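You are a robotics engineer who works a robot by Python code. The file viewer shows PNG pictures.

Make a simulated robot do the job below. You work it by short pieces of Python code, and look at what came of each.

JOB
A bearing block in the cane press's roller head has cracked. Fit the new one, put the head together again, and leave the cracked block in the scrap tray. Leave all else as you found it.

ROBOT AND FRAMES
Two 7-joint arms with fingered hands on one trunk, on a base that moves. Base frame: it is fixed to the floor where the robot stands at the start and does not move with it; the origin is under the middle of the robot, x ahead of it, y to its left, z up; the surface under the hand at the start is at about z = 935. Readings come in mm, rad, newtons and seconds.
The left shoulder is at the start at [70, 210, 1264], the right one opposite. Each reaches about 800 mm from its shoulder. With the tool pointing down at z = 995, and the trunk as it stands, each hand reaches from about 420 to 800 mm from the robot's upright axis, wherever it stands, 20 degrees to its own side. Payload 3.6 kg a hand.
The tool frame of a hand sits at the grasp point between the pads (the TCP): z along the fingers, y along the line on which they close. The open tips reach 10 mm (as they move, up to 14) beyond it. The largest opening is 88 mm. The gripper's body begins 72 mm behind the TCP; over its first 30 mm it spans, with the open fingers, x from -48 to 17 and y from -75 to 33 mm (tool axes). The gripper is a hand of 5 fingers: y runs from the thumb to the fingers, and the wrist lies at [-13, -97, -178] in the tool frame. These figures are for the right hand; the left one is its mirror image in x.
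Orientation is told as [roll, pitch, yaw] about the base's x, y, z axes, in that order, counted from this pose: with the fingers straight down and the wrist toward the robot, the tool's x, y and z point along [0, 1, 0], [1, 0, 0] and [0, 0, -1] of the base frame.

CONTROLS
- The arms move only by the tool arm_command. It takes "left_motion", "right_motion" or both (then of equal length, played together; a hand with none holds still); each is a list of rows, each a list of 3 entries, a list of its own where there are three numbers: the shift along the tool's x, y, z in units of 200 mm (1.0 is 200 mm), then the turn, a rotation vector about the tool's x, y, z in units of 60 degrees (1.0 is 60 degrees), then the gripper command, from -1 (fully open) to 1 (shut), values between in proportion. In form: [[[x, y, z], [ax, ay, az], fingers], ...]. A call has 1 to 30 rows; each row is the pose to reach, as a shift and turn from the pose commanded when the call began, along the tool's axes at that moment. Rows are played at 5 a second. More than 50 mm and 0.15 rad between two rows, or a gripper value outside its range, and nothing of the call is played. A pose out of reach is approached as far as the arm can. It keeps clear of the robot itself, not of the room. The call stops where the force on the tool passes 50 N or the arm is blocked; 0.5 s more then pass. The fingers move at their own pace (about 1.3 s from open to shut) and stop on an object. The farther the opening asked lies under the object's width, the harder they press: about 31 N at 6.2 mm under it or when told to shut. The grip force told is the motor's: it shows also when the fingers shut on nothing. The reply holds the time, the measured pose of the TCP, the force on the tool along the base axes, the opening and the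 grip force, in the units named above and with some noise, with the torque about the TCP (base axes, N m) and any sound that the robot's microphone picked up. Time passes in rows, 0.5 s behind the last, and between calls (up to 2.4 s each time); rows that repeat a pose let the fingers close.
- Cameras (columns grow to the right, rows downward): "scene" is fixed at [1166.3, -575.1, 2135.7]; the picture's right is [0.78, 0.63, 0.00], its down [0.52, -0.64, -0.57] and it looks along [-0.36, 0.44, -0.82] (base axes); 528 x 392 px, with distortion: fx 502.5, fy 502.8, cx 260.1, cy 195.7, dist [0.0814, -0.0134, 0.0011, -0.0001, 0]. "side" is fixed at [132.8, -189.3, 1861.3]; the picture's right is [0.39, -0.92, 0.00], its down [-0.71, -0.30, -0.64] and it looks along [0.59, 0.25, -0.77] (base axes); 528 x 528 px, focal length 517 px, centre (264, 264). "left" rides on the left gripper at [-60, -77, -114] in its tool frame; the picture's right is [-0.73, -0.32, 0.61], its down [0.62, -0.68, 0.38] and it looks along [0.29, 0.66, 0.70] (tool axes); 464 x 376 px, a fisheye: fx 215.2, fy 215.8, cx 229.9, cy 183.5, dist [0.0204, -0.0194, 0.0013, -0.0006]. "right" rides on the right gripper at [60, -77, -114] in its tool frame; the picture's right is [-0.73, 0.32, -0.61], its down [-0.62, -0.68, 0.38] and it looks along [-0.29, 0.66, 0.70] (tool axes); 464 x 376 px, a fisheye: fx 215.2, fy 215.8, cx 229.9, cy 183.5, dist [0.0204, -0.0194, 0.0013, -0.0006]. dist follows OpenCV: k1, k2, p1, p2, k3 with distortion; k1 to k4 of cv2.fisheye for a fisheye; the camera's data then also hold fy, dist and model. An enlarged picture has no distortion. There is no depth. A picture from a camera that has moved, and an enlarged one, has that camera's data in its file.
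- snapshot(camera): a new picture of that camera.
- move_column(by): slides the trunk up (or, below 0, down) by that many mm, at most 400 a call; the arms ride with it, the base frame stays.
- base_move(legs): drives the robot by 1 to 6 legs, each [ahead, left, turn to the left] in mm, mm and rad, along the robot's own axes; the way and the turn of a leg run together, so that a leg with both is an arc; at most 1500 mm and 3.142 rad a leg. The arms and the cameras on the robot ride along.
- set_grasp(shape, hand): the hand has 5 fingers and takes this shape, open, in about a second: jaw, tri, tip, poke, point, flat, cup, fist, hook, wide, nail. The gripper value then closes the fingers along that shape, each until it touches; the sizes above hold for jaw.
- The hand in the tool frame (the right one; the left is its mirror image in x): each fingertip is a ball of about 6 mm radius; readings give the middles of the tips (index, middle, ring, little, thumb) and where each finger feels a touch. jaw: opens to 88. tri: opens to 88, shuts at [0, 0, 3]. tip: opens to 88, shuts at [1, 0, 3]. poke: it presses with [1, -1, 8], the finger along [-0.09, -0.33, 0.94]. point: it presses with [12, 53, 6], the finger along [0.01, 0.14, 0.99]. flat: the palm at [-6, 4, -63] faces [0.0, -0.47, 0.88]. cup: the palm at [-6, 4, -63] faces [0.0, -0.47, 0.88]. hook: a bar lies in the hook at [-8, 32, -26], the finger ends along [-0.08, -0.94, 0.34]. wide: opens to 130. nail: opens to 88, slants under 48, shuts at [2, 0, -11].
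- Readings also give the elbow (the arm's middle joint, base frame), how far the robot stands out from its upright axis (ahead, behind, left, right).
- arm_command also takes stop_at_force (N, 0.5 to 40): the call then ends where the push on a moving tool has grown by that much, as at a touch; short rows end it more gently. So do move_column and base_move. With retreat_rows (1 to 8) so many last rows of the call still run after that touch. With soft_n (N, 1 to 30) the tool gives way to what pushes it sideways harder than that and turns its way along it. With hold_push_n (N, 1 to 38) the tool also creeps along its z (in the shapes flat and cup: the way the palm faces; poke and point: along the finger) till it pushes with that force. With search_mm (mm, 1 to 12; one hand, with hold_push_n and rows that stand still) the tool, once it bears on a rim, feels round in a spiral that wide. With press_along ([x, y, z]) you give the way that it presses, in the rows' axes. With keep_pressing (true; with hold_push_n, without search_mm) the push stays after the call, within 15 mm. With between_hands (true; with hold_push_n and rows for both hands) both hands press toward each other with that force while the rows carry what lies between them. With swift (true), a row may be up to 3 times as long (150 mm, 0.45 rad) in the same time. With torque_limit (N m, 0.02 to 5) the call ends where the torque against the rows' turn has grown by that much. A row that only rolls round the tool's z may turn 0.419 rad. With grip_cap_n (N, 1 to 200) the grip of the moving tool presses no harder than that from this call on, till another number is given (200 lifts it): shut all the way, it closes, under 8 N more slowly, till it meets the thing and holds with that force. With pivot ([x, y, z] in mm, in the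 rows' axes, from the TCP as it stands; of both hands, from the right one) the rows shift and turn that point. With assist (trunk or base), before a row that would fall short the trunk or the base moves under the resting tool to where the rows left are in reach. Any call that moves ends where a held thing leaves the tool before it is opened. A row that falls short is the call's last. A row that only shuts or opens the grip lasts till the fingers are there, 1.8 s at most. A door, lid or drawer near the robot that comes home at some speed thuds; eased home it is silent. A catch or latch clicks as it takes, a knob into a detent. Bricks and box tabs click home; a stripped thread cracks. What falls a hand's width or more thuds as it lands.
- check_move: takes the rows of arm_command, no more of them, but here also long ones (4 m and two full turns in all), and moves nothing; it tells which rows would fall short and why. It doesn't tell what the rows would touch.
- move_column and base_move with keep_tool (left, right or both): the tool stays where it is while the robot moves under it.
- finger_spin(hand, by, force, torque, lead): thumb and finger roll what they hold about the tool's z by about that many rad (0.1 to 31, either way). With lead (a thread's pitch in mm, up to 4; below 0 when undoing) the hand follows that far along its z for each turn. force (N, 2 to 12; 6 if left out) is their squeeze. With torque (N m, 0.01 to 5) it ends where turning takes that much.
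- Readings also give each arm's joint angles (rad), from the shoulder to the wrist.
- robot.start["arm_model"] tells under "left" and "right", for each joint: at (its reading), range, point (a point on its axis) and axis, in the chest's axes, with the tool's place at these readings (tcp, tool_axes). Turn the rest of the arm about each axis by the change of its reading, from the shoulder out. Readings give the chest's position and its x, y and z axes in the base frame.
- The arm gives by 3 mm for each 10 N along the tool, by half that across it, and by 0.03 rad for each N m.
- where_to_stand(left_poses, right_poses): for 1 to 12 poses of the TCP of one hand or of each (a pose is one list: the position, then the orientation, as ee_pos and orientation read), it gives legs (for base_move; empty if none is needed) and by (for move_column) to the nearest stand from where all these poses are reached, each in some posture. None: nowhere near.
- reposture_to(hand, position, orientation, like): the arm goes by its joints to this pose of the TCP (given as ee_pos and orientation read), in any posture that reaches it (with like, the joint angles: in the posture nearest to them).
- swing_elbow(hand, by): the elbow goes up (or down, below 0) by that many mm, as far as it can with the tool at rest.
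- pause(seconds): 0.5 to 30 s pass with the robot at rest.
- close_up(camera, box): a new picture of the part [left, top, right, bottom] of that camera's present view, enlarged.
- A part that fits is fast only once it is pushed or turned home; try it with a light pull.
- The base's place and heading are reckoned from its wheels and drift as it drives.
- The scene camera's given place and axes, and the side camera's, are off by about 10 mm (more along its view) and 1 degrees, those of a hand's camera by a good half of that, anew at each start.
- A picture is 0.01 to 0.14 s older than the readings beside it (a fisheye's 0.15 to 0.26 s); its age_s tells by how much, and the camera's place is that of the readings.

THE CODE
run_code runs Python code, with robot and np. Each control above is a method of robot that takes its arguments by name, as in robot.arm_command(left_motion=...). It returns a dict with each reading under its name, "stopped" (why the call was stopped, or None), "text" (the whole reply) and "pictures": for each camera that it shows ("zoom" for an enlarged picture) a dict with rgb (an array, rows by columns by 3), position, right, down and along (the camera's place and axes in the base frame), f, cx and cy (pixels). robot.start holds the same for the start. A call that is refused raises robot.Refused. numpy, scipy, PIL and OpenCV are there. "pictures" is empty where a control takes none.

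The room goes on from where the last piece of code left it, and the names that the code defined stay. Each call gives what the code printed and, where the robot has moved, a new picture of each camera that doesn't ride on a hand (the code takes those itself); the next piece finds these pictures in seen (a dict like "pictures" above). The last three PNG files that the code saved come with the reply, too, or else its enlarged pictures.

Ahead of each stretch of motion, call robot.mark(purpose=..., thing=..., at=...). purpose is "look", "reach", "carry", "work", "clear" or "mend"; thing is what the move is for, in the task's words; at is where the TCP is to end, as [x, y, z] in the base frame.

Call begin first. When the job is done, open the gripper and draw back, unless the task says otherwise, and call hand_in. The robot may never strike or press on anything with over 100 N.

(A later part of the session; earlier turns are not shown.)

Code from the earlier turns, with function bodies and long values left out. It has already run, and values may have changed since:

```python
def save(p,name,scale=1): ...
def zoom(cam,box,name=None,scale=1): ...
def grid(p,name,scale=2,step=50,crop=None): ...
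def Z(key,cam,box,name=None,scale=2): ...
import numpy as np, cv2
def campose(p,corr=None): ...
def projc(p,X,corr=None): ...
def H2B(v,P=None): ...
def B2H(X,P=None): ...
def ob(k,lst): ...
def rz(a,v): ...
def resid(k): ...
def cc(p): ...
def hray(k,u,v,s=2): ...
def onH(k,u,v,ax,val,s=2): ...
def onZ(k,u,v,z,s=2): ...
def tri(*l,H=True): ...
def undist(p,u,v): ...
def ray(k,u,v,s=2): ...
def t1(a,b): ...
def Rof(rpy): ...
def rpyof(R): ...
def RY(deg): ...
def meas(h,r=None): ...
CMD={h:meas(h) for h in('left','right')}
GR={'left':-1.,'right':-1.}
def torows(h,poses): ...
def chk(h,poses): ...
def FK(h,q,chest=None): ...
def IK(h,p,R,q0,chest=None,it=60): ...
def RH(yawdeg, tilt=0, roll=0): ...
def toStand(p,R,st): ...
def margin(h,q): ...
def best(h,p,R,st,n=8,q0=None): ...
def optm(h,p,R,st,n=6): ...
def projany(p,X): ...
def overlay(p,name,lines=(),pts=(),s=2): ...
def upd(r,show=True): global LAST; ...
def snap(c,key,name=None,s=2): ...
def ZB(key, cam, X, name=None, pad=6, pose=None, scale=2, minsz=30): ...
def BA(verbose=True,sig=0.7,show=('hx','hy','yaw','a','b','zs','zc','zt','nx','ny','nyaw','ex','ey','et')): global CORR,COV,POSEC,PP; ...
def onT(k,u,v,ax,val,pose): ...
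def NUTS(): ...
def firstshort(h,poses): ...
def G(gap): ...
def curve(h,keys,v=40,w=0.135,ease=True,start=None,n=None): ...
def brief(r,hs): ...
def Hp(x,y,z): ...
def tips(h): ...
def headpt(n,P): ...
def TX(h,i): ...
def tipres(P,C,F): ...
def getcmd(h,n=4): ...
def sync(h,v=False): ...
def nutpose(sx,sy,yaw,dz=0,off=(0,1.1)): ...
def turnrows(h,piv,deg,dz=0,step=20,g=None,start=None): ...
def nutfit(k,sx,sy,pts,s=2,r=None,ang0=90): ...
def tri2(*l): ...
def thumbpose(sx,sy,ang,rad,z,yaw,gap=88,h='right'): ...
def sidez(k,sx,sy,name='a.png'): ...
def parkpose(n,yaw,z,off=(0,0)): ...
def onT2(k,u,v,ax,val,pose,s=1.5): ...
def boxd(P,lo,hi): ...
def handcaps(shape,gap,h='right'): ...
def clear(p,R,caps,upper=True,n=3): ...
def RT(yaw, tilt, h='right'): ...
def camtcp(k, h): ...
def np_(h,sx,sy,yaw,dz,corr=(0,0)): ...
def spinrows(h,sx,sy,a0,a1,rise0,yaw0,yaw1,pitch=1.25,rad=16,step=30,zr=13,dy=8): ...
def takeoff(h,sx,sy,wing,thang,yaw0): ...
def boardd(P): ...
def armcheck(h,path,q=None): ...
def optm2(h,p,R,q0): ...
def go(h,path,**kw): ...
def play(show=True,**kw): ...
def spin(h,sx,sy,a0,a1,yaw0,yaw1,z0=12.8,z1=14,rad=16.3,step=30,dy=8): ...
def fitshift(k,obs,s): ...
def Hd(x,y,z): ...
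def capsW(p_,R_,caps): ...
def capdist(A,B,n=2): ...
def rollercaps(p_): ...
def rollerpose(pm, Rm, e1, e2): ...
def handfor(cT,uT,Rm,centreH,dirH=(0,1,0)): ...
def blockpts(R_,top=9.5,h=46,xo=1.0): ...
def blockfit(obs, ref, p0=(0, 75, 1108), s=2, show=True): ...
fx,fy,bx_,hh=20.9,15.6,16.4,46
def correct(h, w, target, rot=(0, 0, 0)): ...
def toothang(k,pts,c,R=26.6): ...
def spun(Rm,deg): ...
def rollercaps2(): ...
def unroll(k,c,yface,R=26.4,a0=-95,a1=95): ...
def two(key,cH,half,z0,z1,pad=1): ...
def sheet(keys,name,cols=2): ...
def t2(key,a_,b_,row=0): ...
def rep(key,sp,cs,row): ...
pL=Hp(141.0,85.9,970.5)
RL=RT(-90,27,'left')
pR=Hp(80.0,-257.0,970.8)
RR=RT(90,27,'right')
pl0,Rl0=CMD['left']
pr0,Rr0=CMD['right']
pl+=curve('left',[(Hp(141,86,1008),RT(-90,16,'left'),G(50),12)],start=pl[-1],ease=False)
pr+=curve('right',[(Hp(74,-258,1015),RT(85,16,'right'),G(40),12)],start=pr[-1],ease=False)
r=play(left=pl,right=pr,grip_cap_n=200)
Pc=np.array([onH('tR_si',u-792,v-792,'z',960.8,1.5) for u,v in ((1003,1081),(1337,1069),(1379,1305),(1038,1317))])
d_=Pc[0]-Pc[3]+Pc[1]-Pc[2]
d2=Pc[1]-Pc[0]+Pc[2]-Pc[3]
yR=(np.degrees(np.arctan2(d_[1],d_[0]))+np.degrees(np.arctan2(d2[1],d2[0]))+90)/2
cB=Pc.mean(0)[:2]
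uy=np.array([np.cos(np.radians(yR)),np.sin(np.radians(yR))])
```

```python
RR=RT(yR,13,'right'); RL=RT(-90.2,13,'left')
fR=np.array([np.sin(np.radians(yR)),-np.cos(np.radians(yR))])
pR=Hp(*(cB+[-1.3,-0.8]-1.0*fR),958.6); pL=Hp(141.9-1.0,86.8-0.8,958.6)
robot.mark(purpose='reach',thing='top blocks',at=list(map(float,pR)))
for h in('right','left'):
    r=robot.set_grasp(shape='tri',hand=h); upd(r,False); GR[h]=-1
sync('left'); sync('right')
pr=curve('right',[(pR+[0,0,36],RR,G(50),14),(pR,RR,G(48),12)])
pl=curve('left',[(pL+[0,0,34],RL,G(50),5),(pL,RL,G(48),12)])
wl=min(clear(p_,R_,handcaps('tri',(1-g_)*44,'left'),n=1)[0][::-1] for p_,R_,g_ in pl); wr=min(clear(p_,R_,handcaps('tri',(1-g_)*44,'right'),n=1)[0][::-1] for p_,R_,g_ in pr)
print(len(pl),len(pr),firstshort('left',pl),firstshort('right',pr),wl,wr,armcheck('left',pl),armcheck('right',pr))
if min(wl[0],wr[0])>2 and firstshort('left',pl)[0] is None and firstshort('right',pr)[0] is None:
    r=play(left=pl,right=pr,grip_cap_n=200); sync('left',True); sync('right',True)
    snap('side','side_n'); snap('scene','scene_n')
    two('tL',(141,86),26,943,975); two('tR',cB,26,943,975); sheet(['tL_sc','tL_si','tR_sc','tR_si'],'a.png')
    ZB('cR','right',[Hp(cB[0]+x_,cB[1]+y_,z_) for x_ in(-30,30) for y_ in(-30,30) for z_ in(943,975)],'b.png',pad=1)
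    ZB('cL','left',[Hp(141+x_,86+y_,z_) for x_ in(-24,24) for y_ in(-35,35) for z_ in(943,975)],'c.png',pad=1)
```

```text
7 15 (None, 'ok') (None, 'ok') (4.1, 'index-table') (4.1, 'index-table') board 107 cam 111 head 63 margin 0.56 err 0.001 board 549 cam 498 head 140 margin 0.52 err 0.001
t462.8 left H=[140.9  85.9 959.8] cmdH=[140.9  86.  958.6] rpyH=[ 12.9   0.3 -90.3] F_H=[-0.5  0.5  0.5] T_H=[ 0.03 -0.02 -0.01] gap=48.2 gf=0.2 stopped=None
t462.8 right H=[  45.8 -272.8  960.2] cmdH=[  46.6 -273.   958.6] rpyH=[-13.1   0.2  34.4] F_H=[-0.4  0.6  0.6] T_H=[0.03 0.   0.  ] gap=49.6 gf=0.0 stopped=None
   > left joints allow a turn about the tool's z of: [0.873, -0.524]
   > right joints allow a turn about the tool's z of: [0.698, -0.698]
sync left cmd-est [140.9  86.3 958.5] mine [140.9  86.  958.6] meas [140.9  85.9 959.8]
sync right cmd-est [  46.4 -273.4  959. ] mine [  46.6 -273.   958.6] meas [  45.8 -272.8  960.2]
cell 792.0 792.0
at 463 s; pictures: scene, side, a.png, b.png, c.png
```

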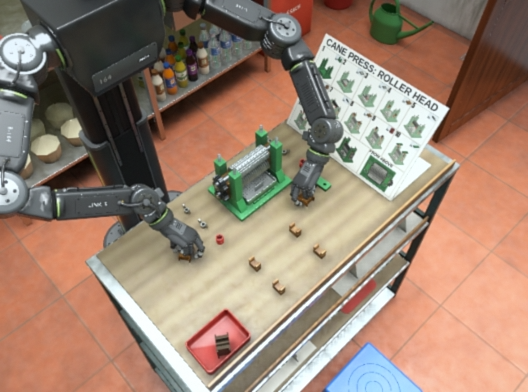

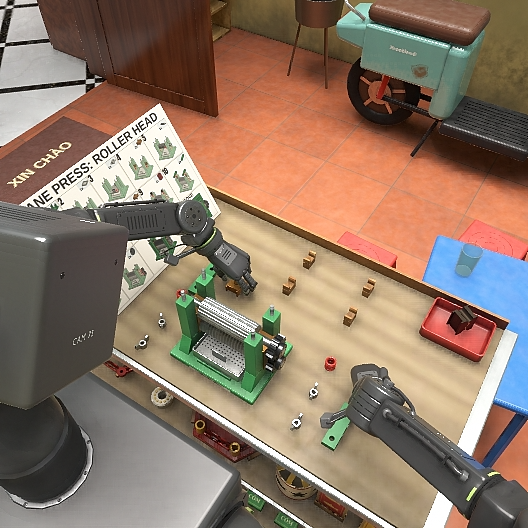

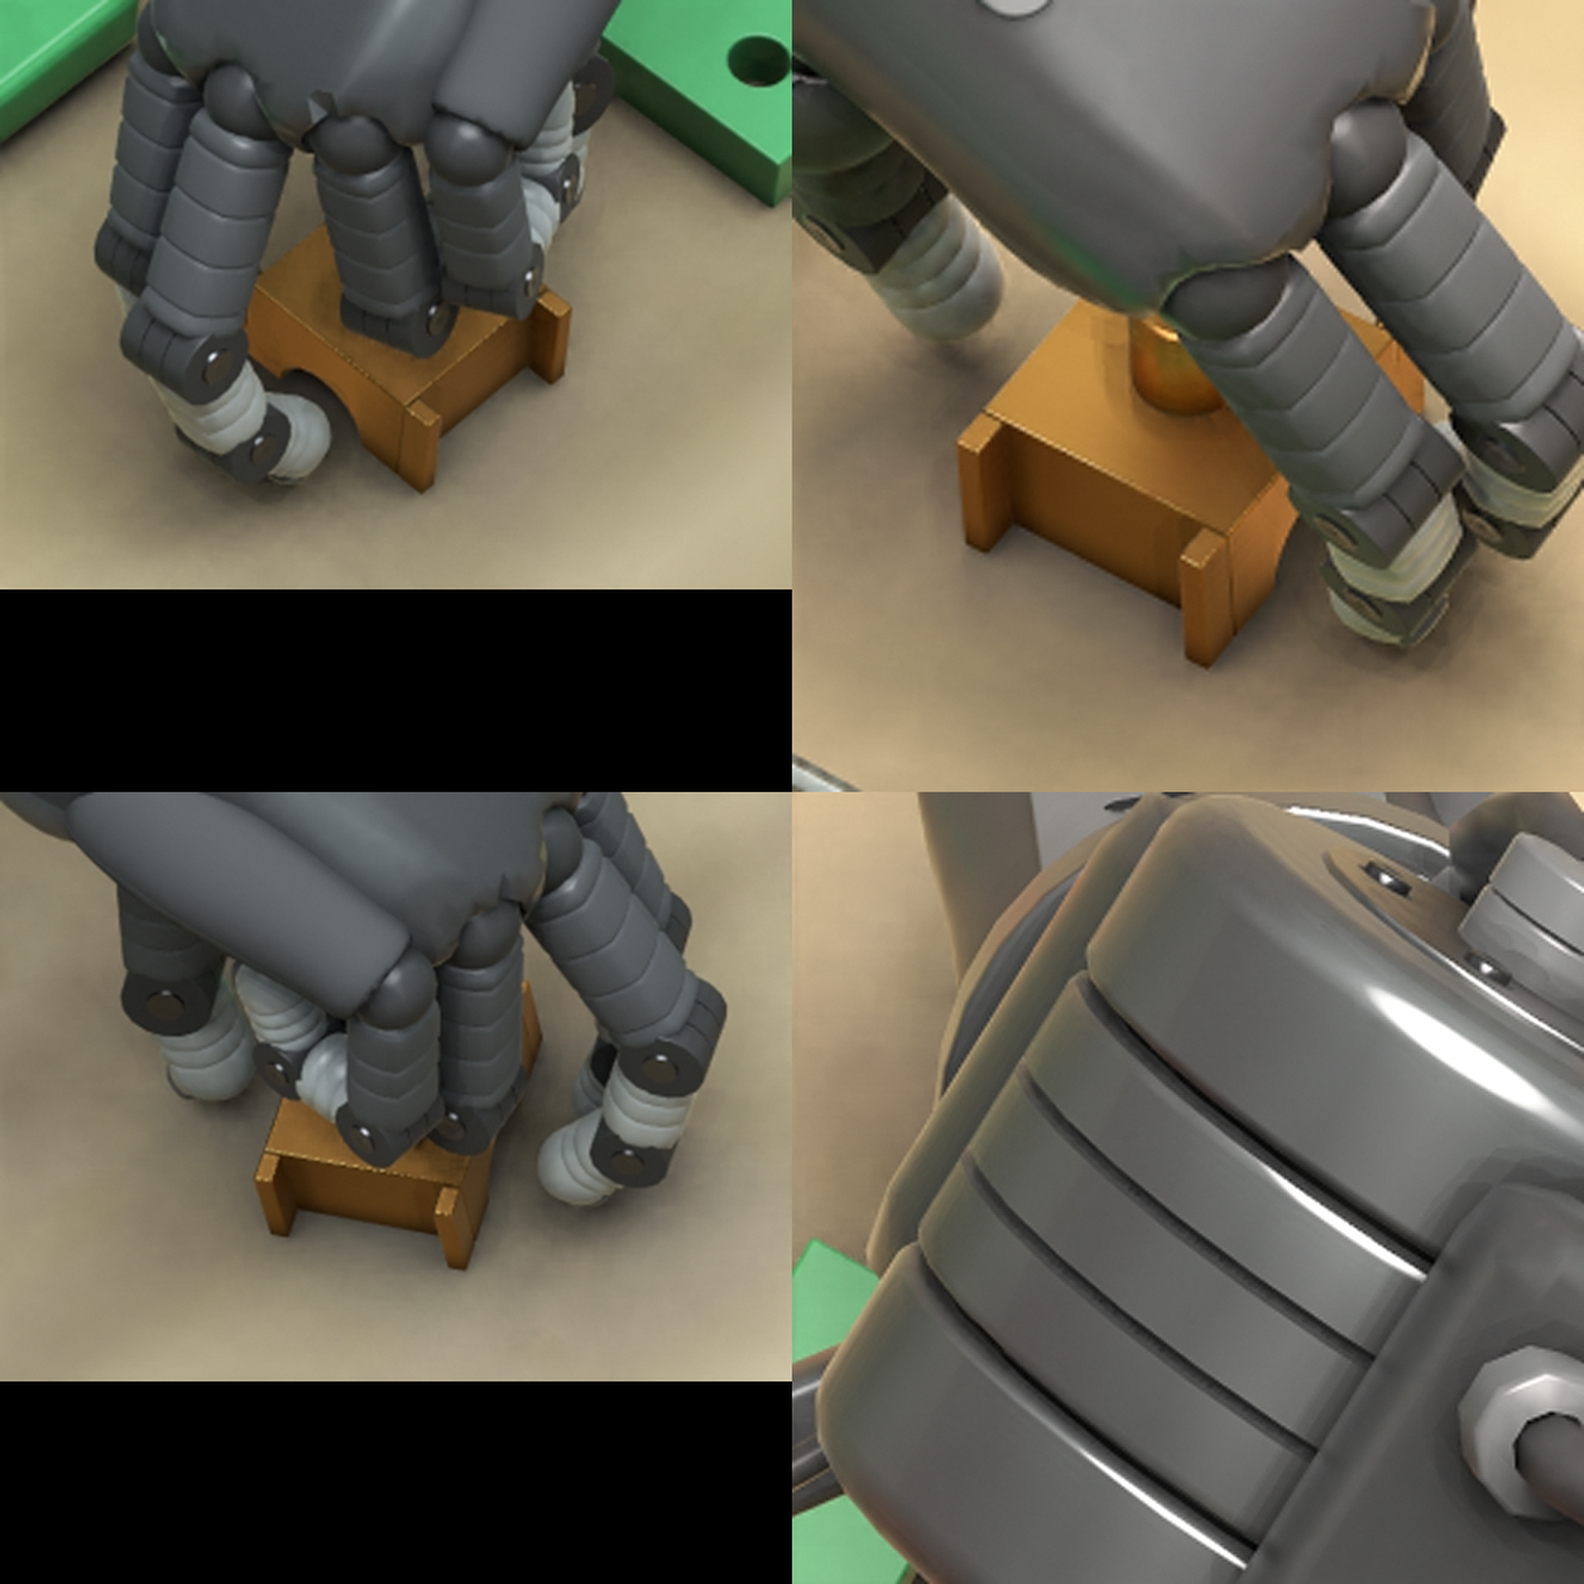

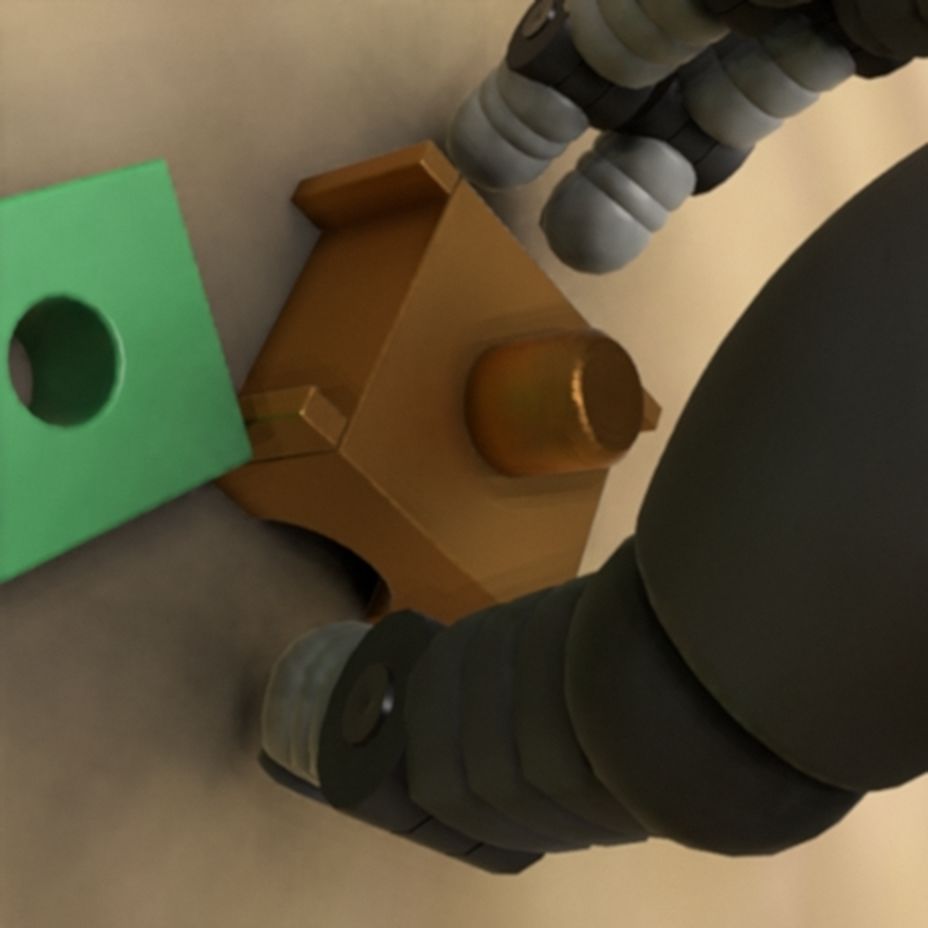

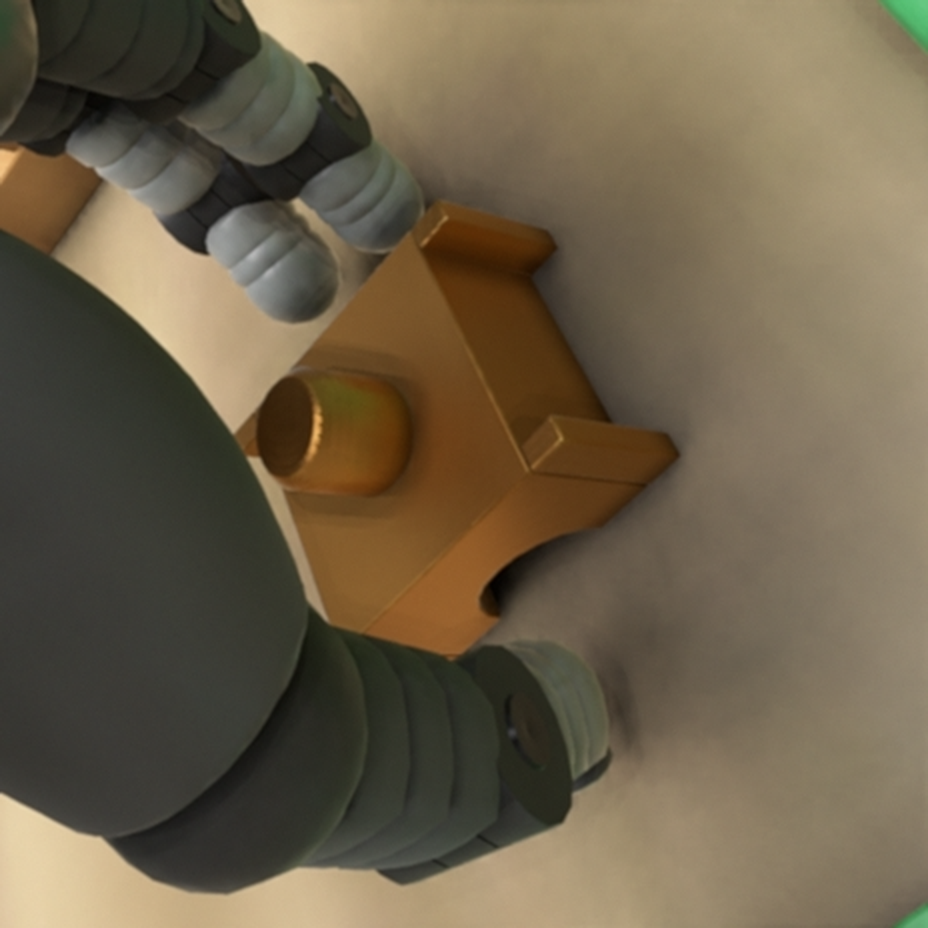

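```python
def grip(hs,g=1.0,cap=14,n=1):
    r=play(**{h:[(CMD[h][0],CMD[h][1],g)]*n for h in hs},grip_cap_n=cap); return r
r=grip(['left','right'],1.0,14); tips('left'); tips('right')
if min(r['left_gripper_force'],r['right_gripper_force'])>9 and not r['stopped'] and min(r['left_finger_gap'],r['right_finger_gap'])>18:
    robot.mark(purpose='carry',thing='top blocks',at=list(map(float,Hp(-1,-75.8,1096))))
    r=play(left=[(pL+[0,0,dz],RL,1.0) for dz in (3,10,19,25)],right=[(pR+Hd(dz*.15,-dz*.2,dz),RR,1.0) for dz in (3,10,19,25)],grip_cap_n=14)
    tips('left'); tips('right')
snap('side','side_n'); snap('scene','scene_n')
two('tL',(141,86),26,960,1000); two('tR',cB+[4,-5],26,960,1000); sheet(['tL_sc','tL_si','tR_sc','tR_si'],'a.png')
ZB('cR','right',[Hp(cB[0]+4+x_,cB[1]-5+y_,z_) for x_ in(-30,30) for y_ in(-30,30) for z_ in(965,1000)],'b.png',pad=1)
ZB('cL','left',[Hp(141+x_,86+y_,z_) for x_ in(-24,24) for y_ in(-35,35) for z_ in(965,1000)],'c.png',pad=1)
```

```text
t464.7 left H=[140.9  85.6 959.9] cmdH=[140.9  86.3 958.5] rpyH=[ 12.9   0.3 -90.3] F_H=[-0.8 -0.5  0.4] T_H=[-0.02 -0.03 -0.02] gap=24.4 gf=13.4 stopped=None
t464.7 right H=[  46.2 -272.4  959.2] cmdH=[  46.4 -273.4  959. ] rpyH=[-13.1   0.1  34.4] F_H=[-0.3  0.7 -0.2] T_H=[ 0.   -0.01  0.02] gap=24.5 gf=14.2 stopped=None
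   > left_mean force: [-0.1, -0.14, 0.01]
   > left_touch: [[-7.1, 14.1, 3.8], [7.7, 13.8, 2.8], -, -, [0.0, -17.2, 2.8]]
   > right_mean force: [0.34, -0.01, -0.02]
   > right_touch: [[5.9, 15.2, 3.8], [-8.5, 14.2, 2.7], -, -, [-0.7, -17.1, 1.9]]
   > left joints allow a turn about the tool's z of: [0.873, -0.524]
   > right joints allow a turn about the tool's z of: [0.698, -0.698]
left [[-6.9, 17.4, 3.6], [7.7, 18.0, 3.2], [19.3, -6.0, -51.2], [29.6, -5.8, -56.9], [0.2, -21.2, 2.7]] q [1.089, 0.682, -1.518, 1.04, 2.077, -0.84, -1.66]
right [[7.2, 17.7, 4.3], [-7.5, 17.7, 2.9], [-21.4, -6.0, -50.8], [-30.0, -4.8, -56.1], [-0.3, -21.2, 1.7]] q [1.031, 0.826, -1.691, 1.869, 0.353, -0.846, 0.855]
t466.0 left H=[141.   85.6 982.4] cmdH=[140.9  86.  983.6] rpyH=[ 12.9  -0.4 -90.3] F_H=[ 0.3  1.3 -1.2] T_H=[-0.01  0.01 -0.03] gap=24.2 gf=13.7 stopped=None
t466.0 right H=[  49.8 -278.   982.8] cmdH=[  50.3 -278.   983.6] rpyH=[-13.1   0.1  34.4] F_H=[ 0.6 -0.6 -1.5] T_H=[-0.02  0.01 -0.02] gap=24.4 gf=14.0 stopped=None
   > left_touch: [[-7.4, 13.5, 2.4], [6.9, 13.5, 3.4], -, -, [0.7, -18.4, 2.8]]
   > right_touch: [[7.0, 13.5, 4.5], [-8.1, 14.3, 2.7], -, -, [0.4, -17.2, 2.8]]
   > left joints allow a turn about the tool's z of: [0.873, -0.524]
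   > right joints allow a turn about the tool's z of: [0.698, -2.793]
left [[-6.9, 17.8, 3.0], [7.7, 18.0, 3.2], [21.7, -4.0, -55.1], [31.0, -5.4, -59.0], [-0.8, -21.2, 2.8]] q [1.15, 0.723, -1.564, 1.108, 2.108, -0.838, -1.621]
right [[7.2, 17.7, 4.3], [-7.5, 17.7, 2.9], [-20.2, -3.7, -55.2], [-31.0, -5.1, -60.2], [-0.3, -21.2, 1.7]] q [1.094, 0.86, -1.7, 1.916, 0.415, -0.864, 0.831]
cell 792.0 792.0
at 466 s; pictures: scene, side, a.png, b.png, c.png
```

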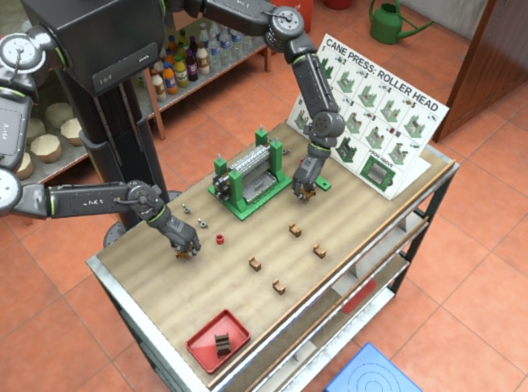

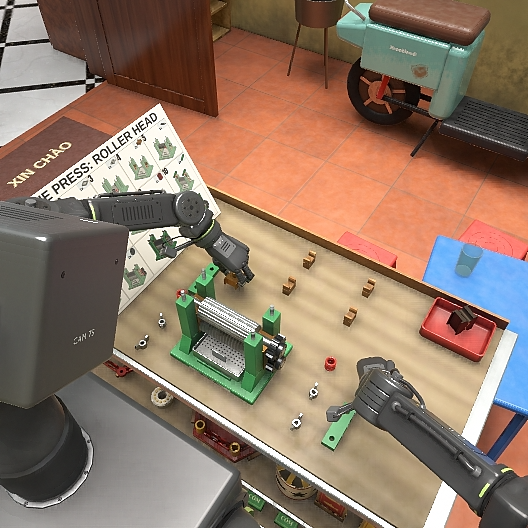

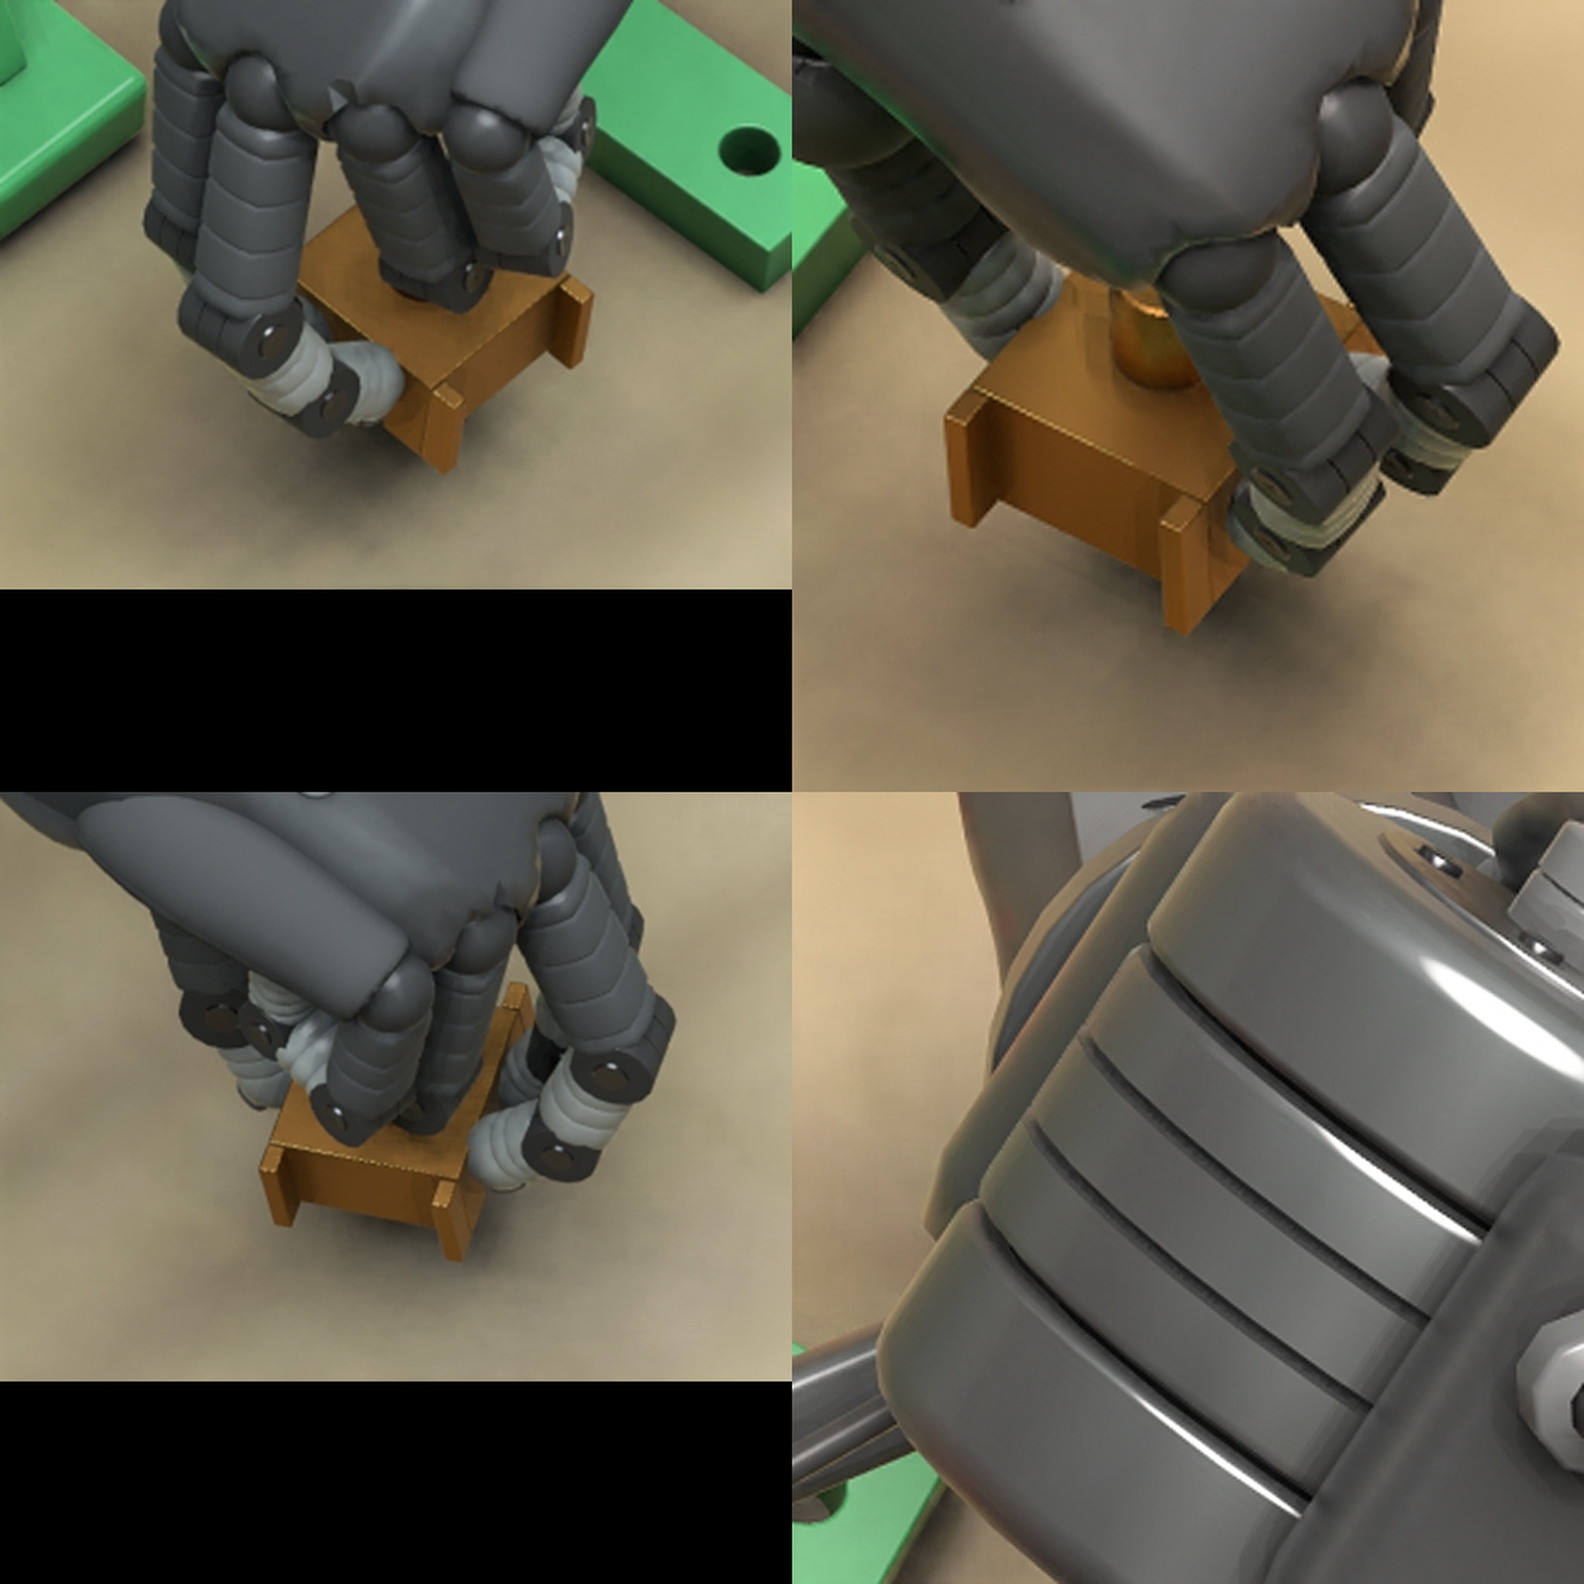

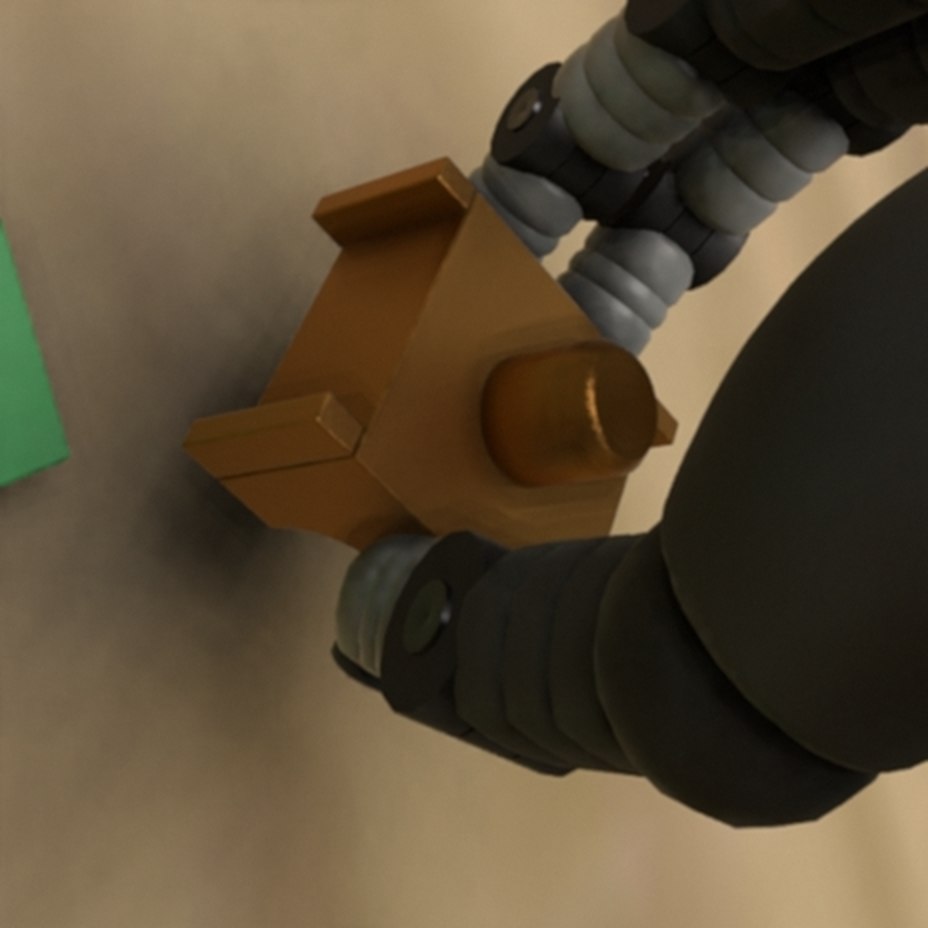

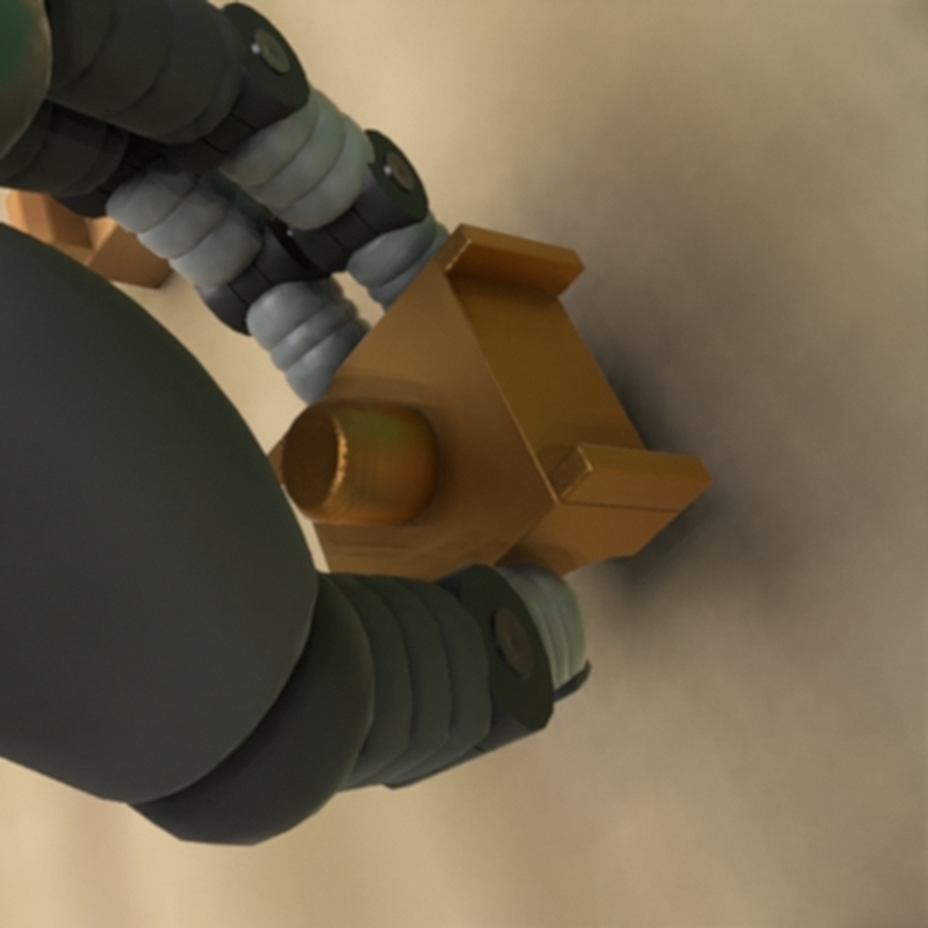

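```python
sync('left'); sync('right')
RL=RT(-90,13,'left'); RR=RT(90,13,'right')
def topblk(h):
    R_=RT(-90 if h=='left' else 90,13,h); sg=1 if h=='left' else -1
    P_=[R_.T@Hd(1+x_,sg*1.7+y_,z_) for x_ in(-21,21) for y_ in(-16,0,16) for z_ in(-15.6,2.2)]
    return [('blk',P_[i],P_[j],0.5) for i in range(12) for j in range(i+1,12) if abs(i-j) in(1,2,6)]
pl=curve('left',[(Hp(128,96,1070),RL,1.0,26),(Hp(75,108,1152),RL,1.0,26),(Hp(12,92,1162),RL,1.0,22),(Hp(-0.5,74.5,1146),RL,1.0,12),(Hp(-1,73.4,1121.5),RL,1.0,9)])
pr=curve('right',[(Hp(45,-255,1065),RT(52,13,'right'),1.0,26),(Hp(20,-175,1150),RT(78,13,'right'),1.0,26),(Hp(2,-105,1160),RR,1.0,22),(Hp(-1,-75,1146),RR,1.0,12),(Hp(-1,-73.4,1121.5),RR,1.0,9)])
wl=min(clear(p_,R_,handcaps('tri',28,'left')+topblk('left'),n=1)[0][::-1] for p_,R_,g_ in pl); wr=min(clear(p_,R_,handcaps('tri',28,'right')+topblk('right'),n=1)[0][::-1] for p_,R_,g_ in pr)
print(len(pl),len(pr),firstshort('left',pl),firstshort('right',pr),wl,wr,armcheck('left',pl),armcheck('right',pr))
print(capdist(capsW(*pl[-1][:2],handcaps('tri',28,'left')),capsW(*pr[-1][:2],handcaps('tri',28,'right'))))
if min(wl[0],wr[0])>2.5 and firstshort('left',pl)[0] is None and firstshort('right',pr)[0] is None:
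    r=play(left=pl,right=pr,grip_cap_n=14); sync('left',True); sync('right',True)
    snap('side','side_n'); snap('scene','scene_n')
    sb=[Hp(x_,y_,z_) for x_ in(-36,38) for y_ in(59,91) for z_ in(1098,1130)]
    ZB('i_sc','scene',sb,'a.png',pad=1); ZB('i_si','side',sb,'b.png',pad=1); ZB('i_l','left',[Hp(x_,y_,z_) for x_ in(-34,24) for y_ in(60,92) for z_ in(1092,1125)],'c.png',pad=1)
```

```text
17 18 (None, 'ok') (None, 'ok') (3.4, 'blk-post') (3.4, 'blk-post') board 109 cam 128 head 75 margin 0.44 err 0.001 board 501 cam 485 head 125 margin 0.44 err 0.001
[(63, 'mid', 'mid'), (63, 'mid', 'mid')]
t470.5 left H=[  -1.2   74.5 1120.7] cmdH=[  -1.    73.4 1121.5] rpyH=[ 13.1  -0.1 -89.9] F_H=[-2.  -0.8 -0.2] T_H=[-0.07  0.05 -0.03] gap=23.5 gf=14.7 stopped=None
t470.5 right H=[  -0.9  -73.6 1122.1] cmdH=[  -1.   -73.4 1121.5] rpyH=[-12.9  -0.1  90.3] F_H=[-0.6  0.3 -1.4] T_H=[ 0.03  0.   -0.02] gap=23.4 gf=13.8 stopped=None
   > left_touch: [[-8.0, 15.1, 3.1], [5.7, 14.7, 7.9], -, -, [-1.1, -16.9, 3.0]]
   > right_touch: [[5.6, 14.4, 2.9], [-8.0, 14.5, 3.0], -, -, [0.4, -18.1, 3.0]]
   > left joints allow a turn about the tool's z of: [2.967, -1.571]
   > right joints allow a turn about the tool's z of: [1.047, -2.269]
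sync left cmd-est [  -1.1   72.8 1121.3] mine [  -1.    73.4 1121.5] meas [  -1.2   74.5 1120.7]
sync right cmd-est [  -1.9  -74.  1121.9] mine [  -1.   -73.4 1121.5] meas [  -0.9  -73.6 1122.1]
at 471 s; pictures: scene, side, a.png, b.png, c.png
```

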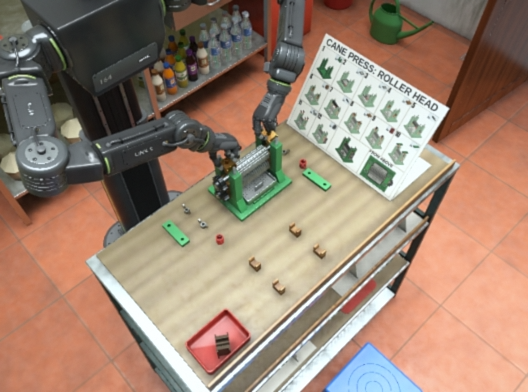

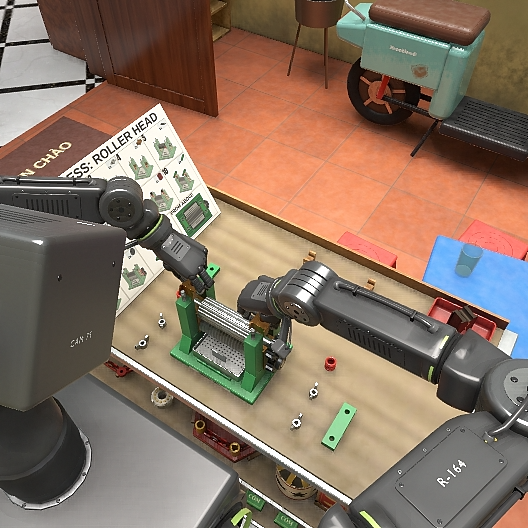

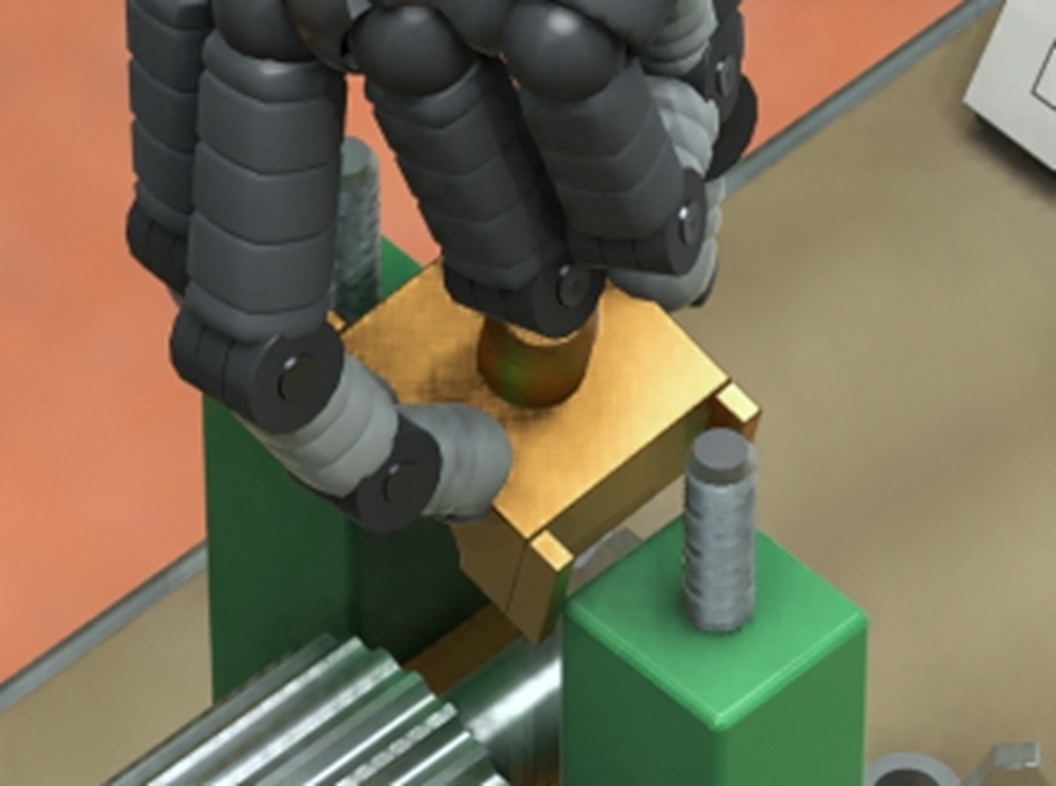

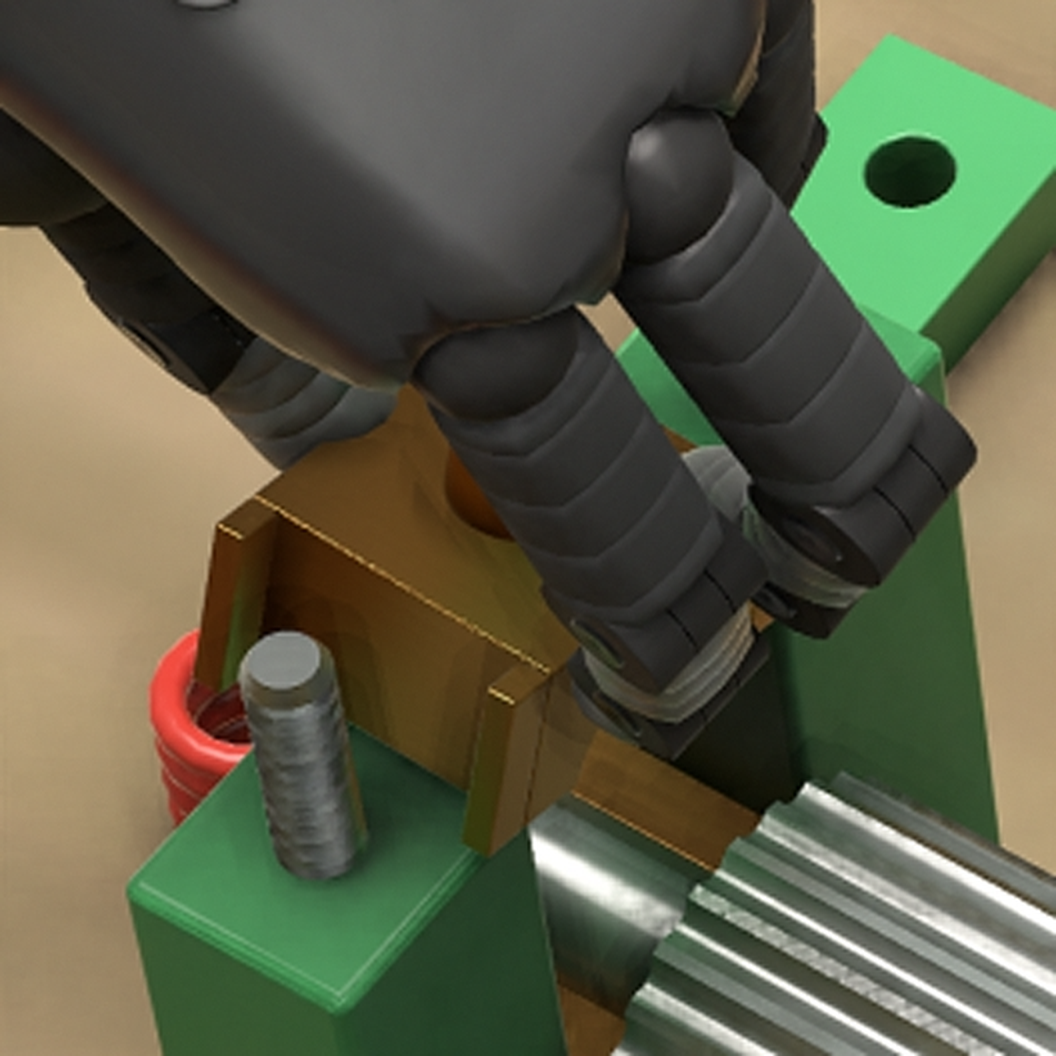

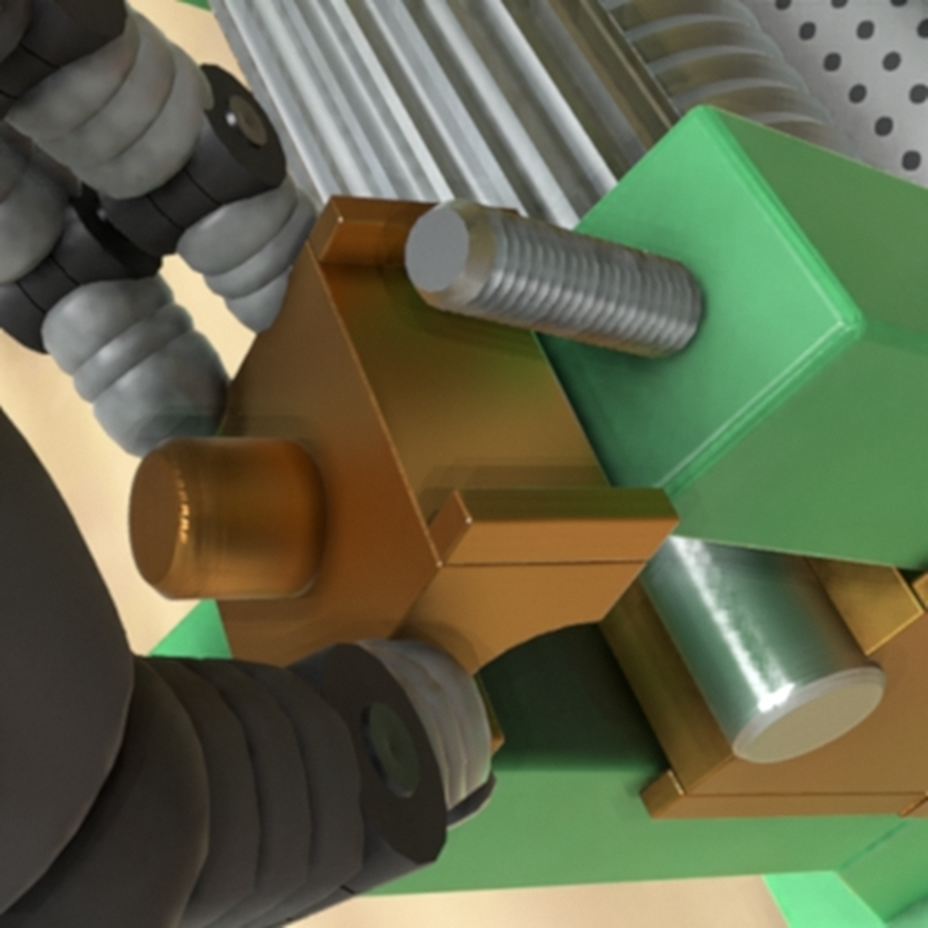

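```python
th=17.8
obs=[('i_sc',(fx,-fy,0),539,645),('i_sc',(fx,-fy,th),556,573),('i_sc',(fx,fy,th),761,411),('i_sc',(bx_,-fy,0),507,614),('i_sc',(bx_,-fy,th),527,543),('i_sc',(bx_,fy,th),729,380),
('i_si',(-fx,-fy,0),487,858),('i_si',(-fx,-fy,th),514,704),('i_si',(-fx,fy,th),218,524),('i_si',(-fx,fy,0),195,678),('i_si',(-bx_,-fy,th),550,672),('i_si',(-bx_,fy,th),257,495),('i_si',(-bx_,-fy,0),526,823)]
ref=[('i_sc',(42.4,63.9,1101.6),720,727),('i_sc',(42.4,86.3,1101.6),867,618),('i_sc',(30,75,1128),721,455),('i_sc',(17.2,63.7,1101.6),565,603),
('i_si',(-42.4,86.3,1101.6),127,888),('i_si',(-42.4,63.9,1101.6),341,1012),('i_si',(-30,75,1128),283,661),('i_si',(42.4,63.7,1101.6),941,356)]
wL=blockfit(obs,ref,p0=(0,75,1104))
sbR=[Hp(x_,-y_,z_) for x_ in(-36,38) for y_ in(59,91) for z_ in(1098,1130)]
ZB('j_sc','scene',sbR,'a.png',pad=1); ZB('j_si','side',sbR,'b.png',pad=1); ZB('j_r','right',[Hp(x_,-y_,z_) for x_ in(-34,24) for y_ in(60,92) for z_ in(1092,1125)],'c.png',pad=1)
tips('left'); tips('right')
```

```text
i_sc offset px [3.5 2.9] spread 4.1
i_si offset px [-2.1 -2.4] spread 10.2
pos [  -4.89   76.62 1101.7 ] rot deg [ 4.64 15.61  0.53] res px [4. 2. 2. 2. 1. 4. 3. 3. 1. 1. 4. 4. 6.]
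left [[-7.2, 18.2, 3.9], [7.0, 15.6, 3.1], [21.7, -4.0, -55.1], [31.0, -5.4, -59.0], [-0.1, -20.8, 2.5]] q [1.433, 1.225, -1.66, 2.053, 1.801, -0.799, -0.981]
right [[5.7, 17.0, 2.7], [-7.8, 17.3, 3.8], [-20.2, -3.7, -55.2], [-31.0, -5.1, -60.2], [0.0, -20.6, 2.7]] q [1.522, 0.489, -1.758, 1.934, 1.293, -0.723, -0.112]
at 471 s; pictures: a.png, b.png, c.png
```

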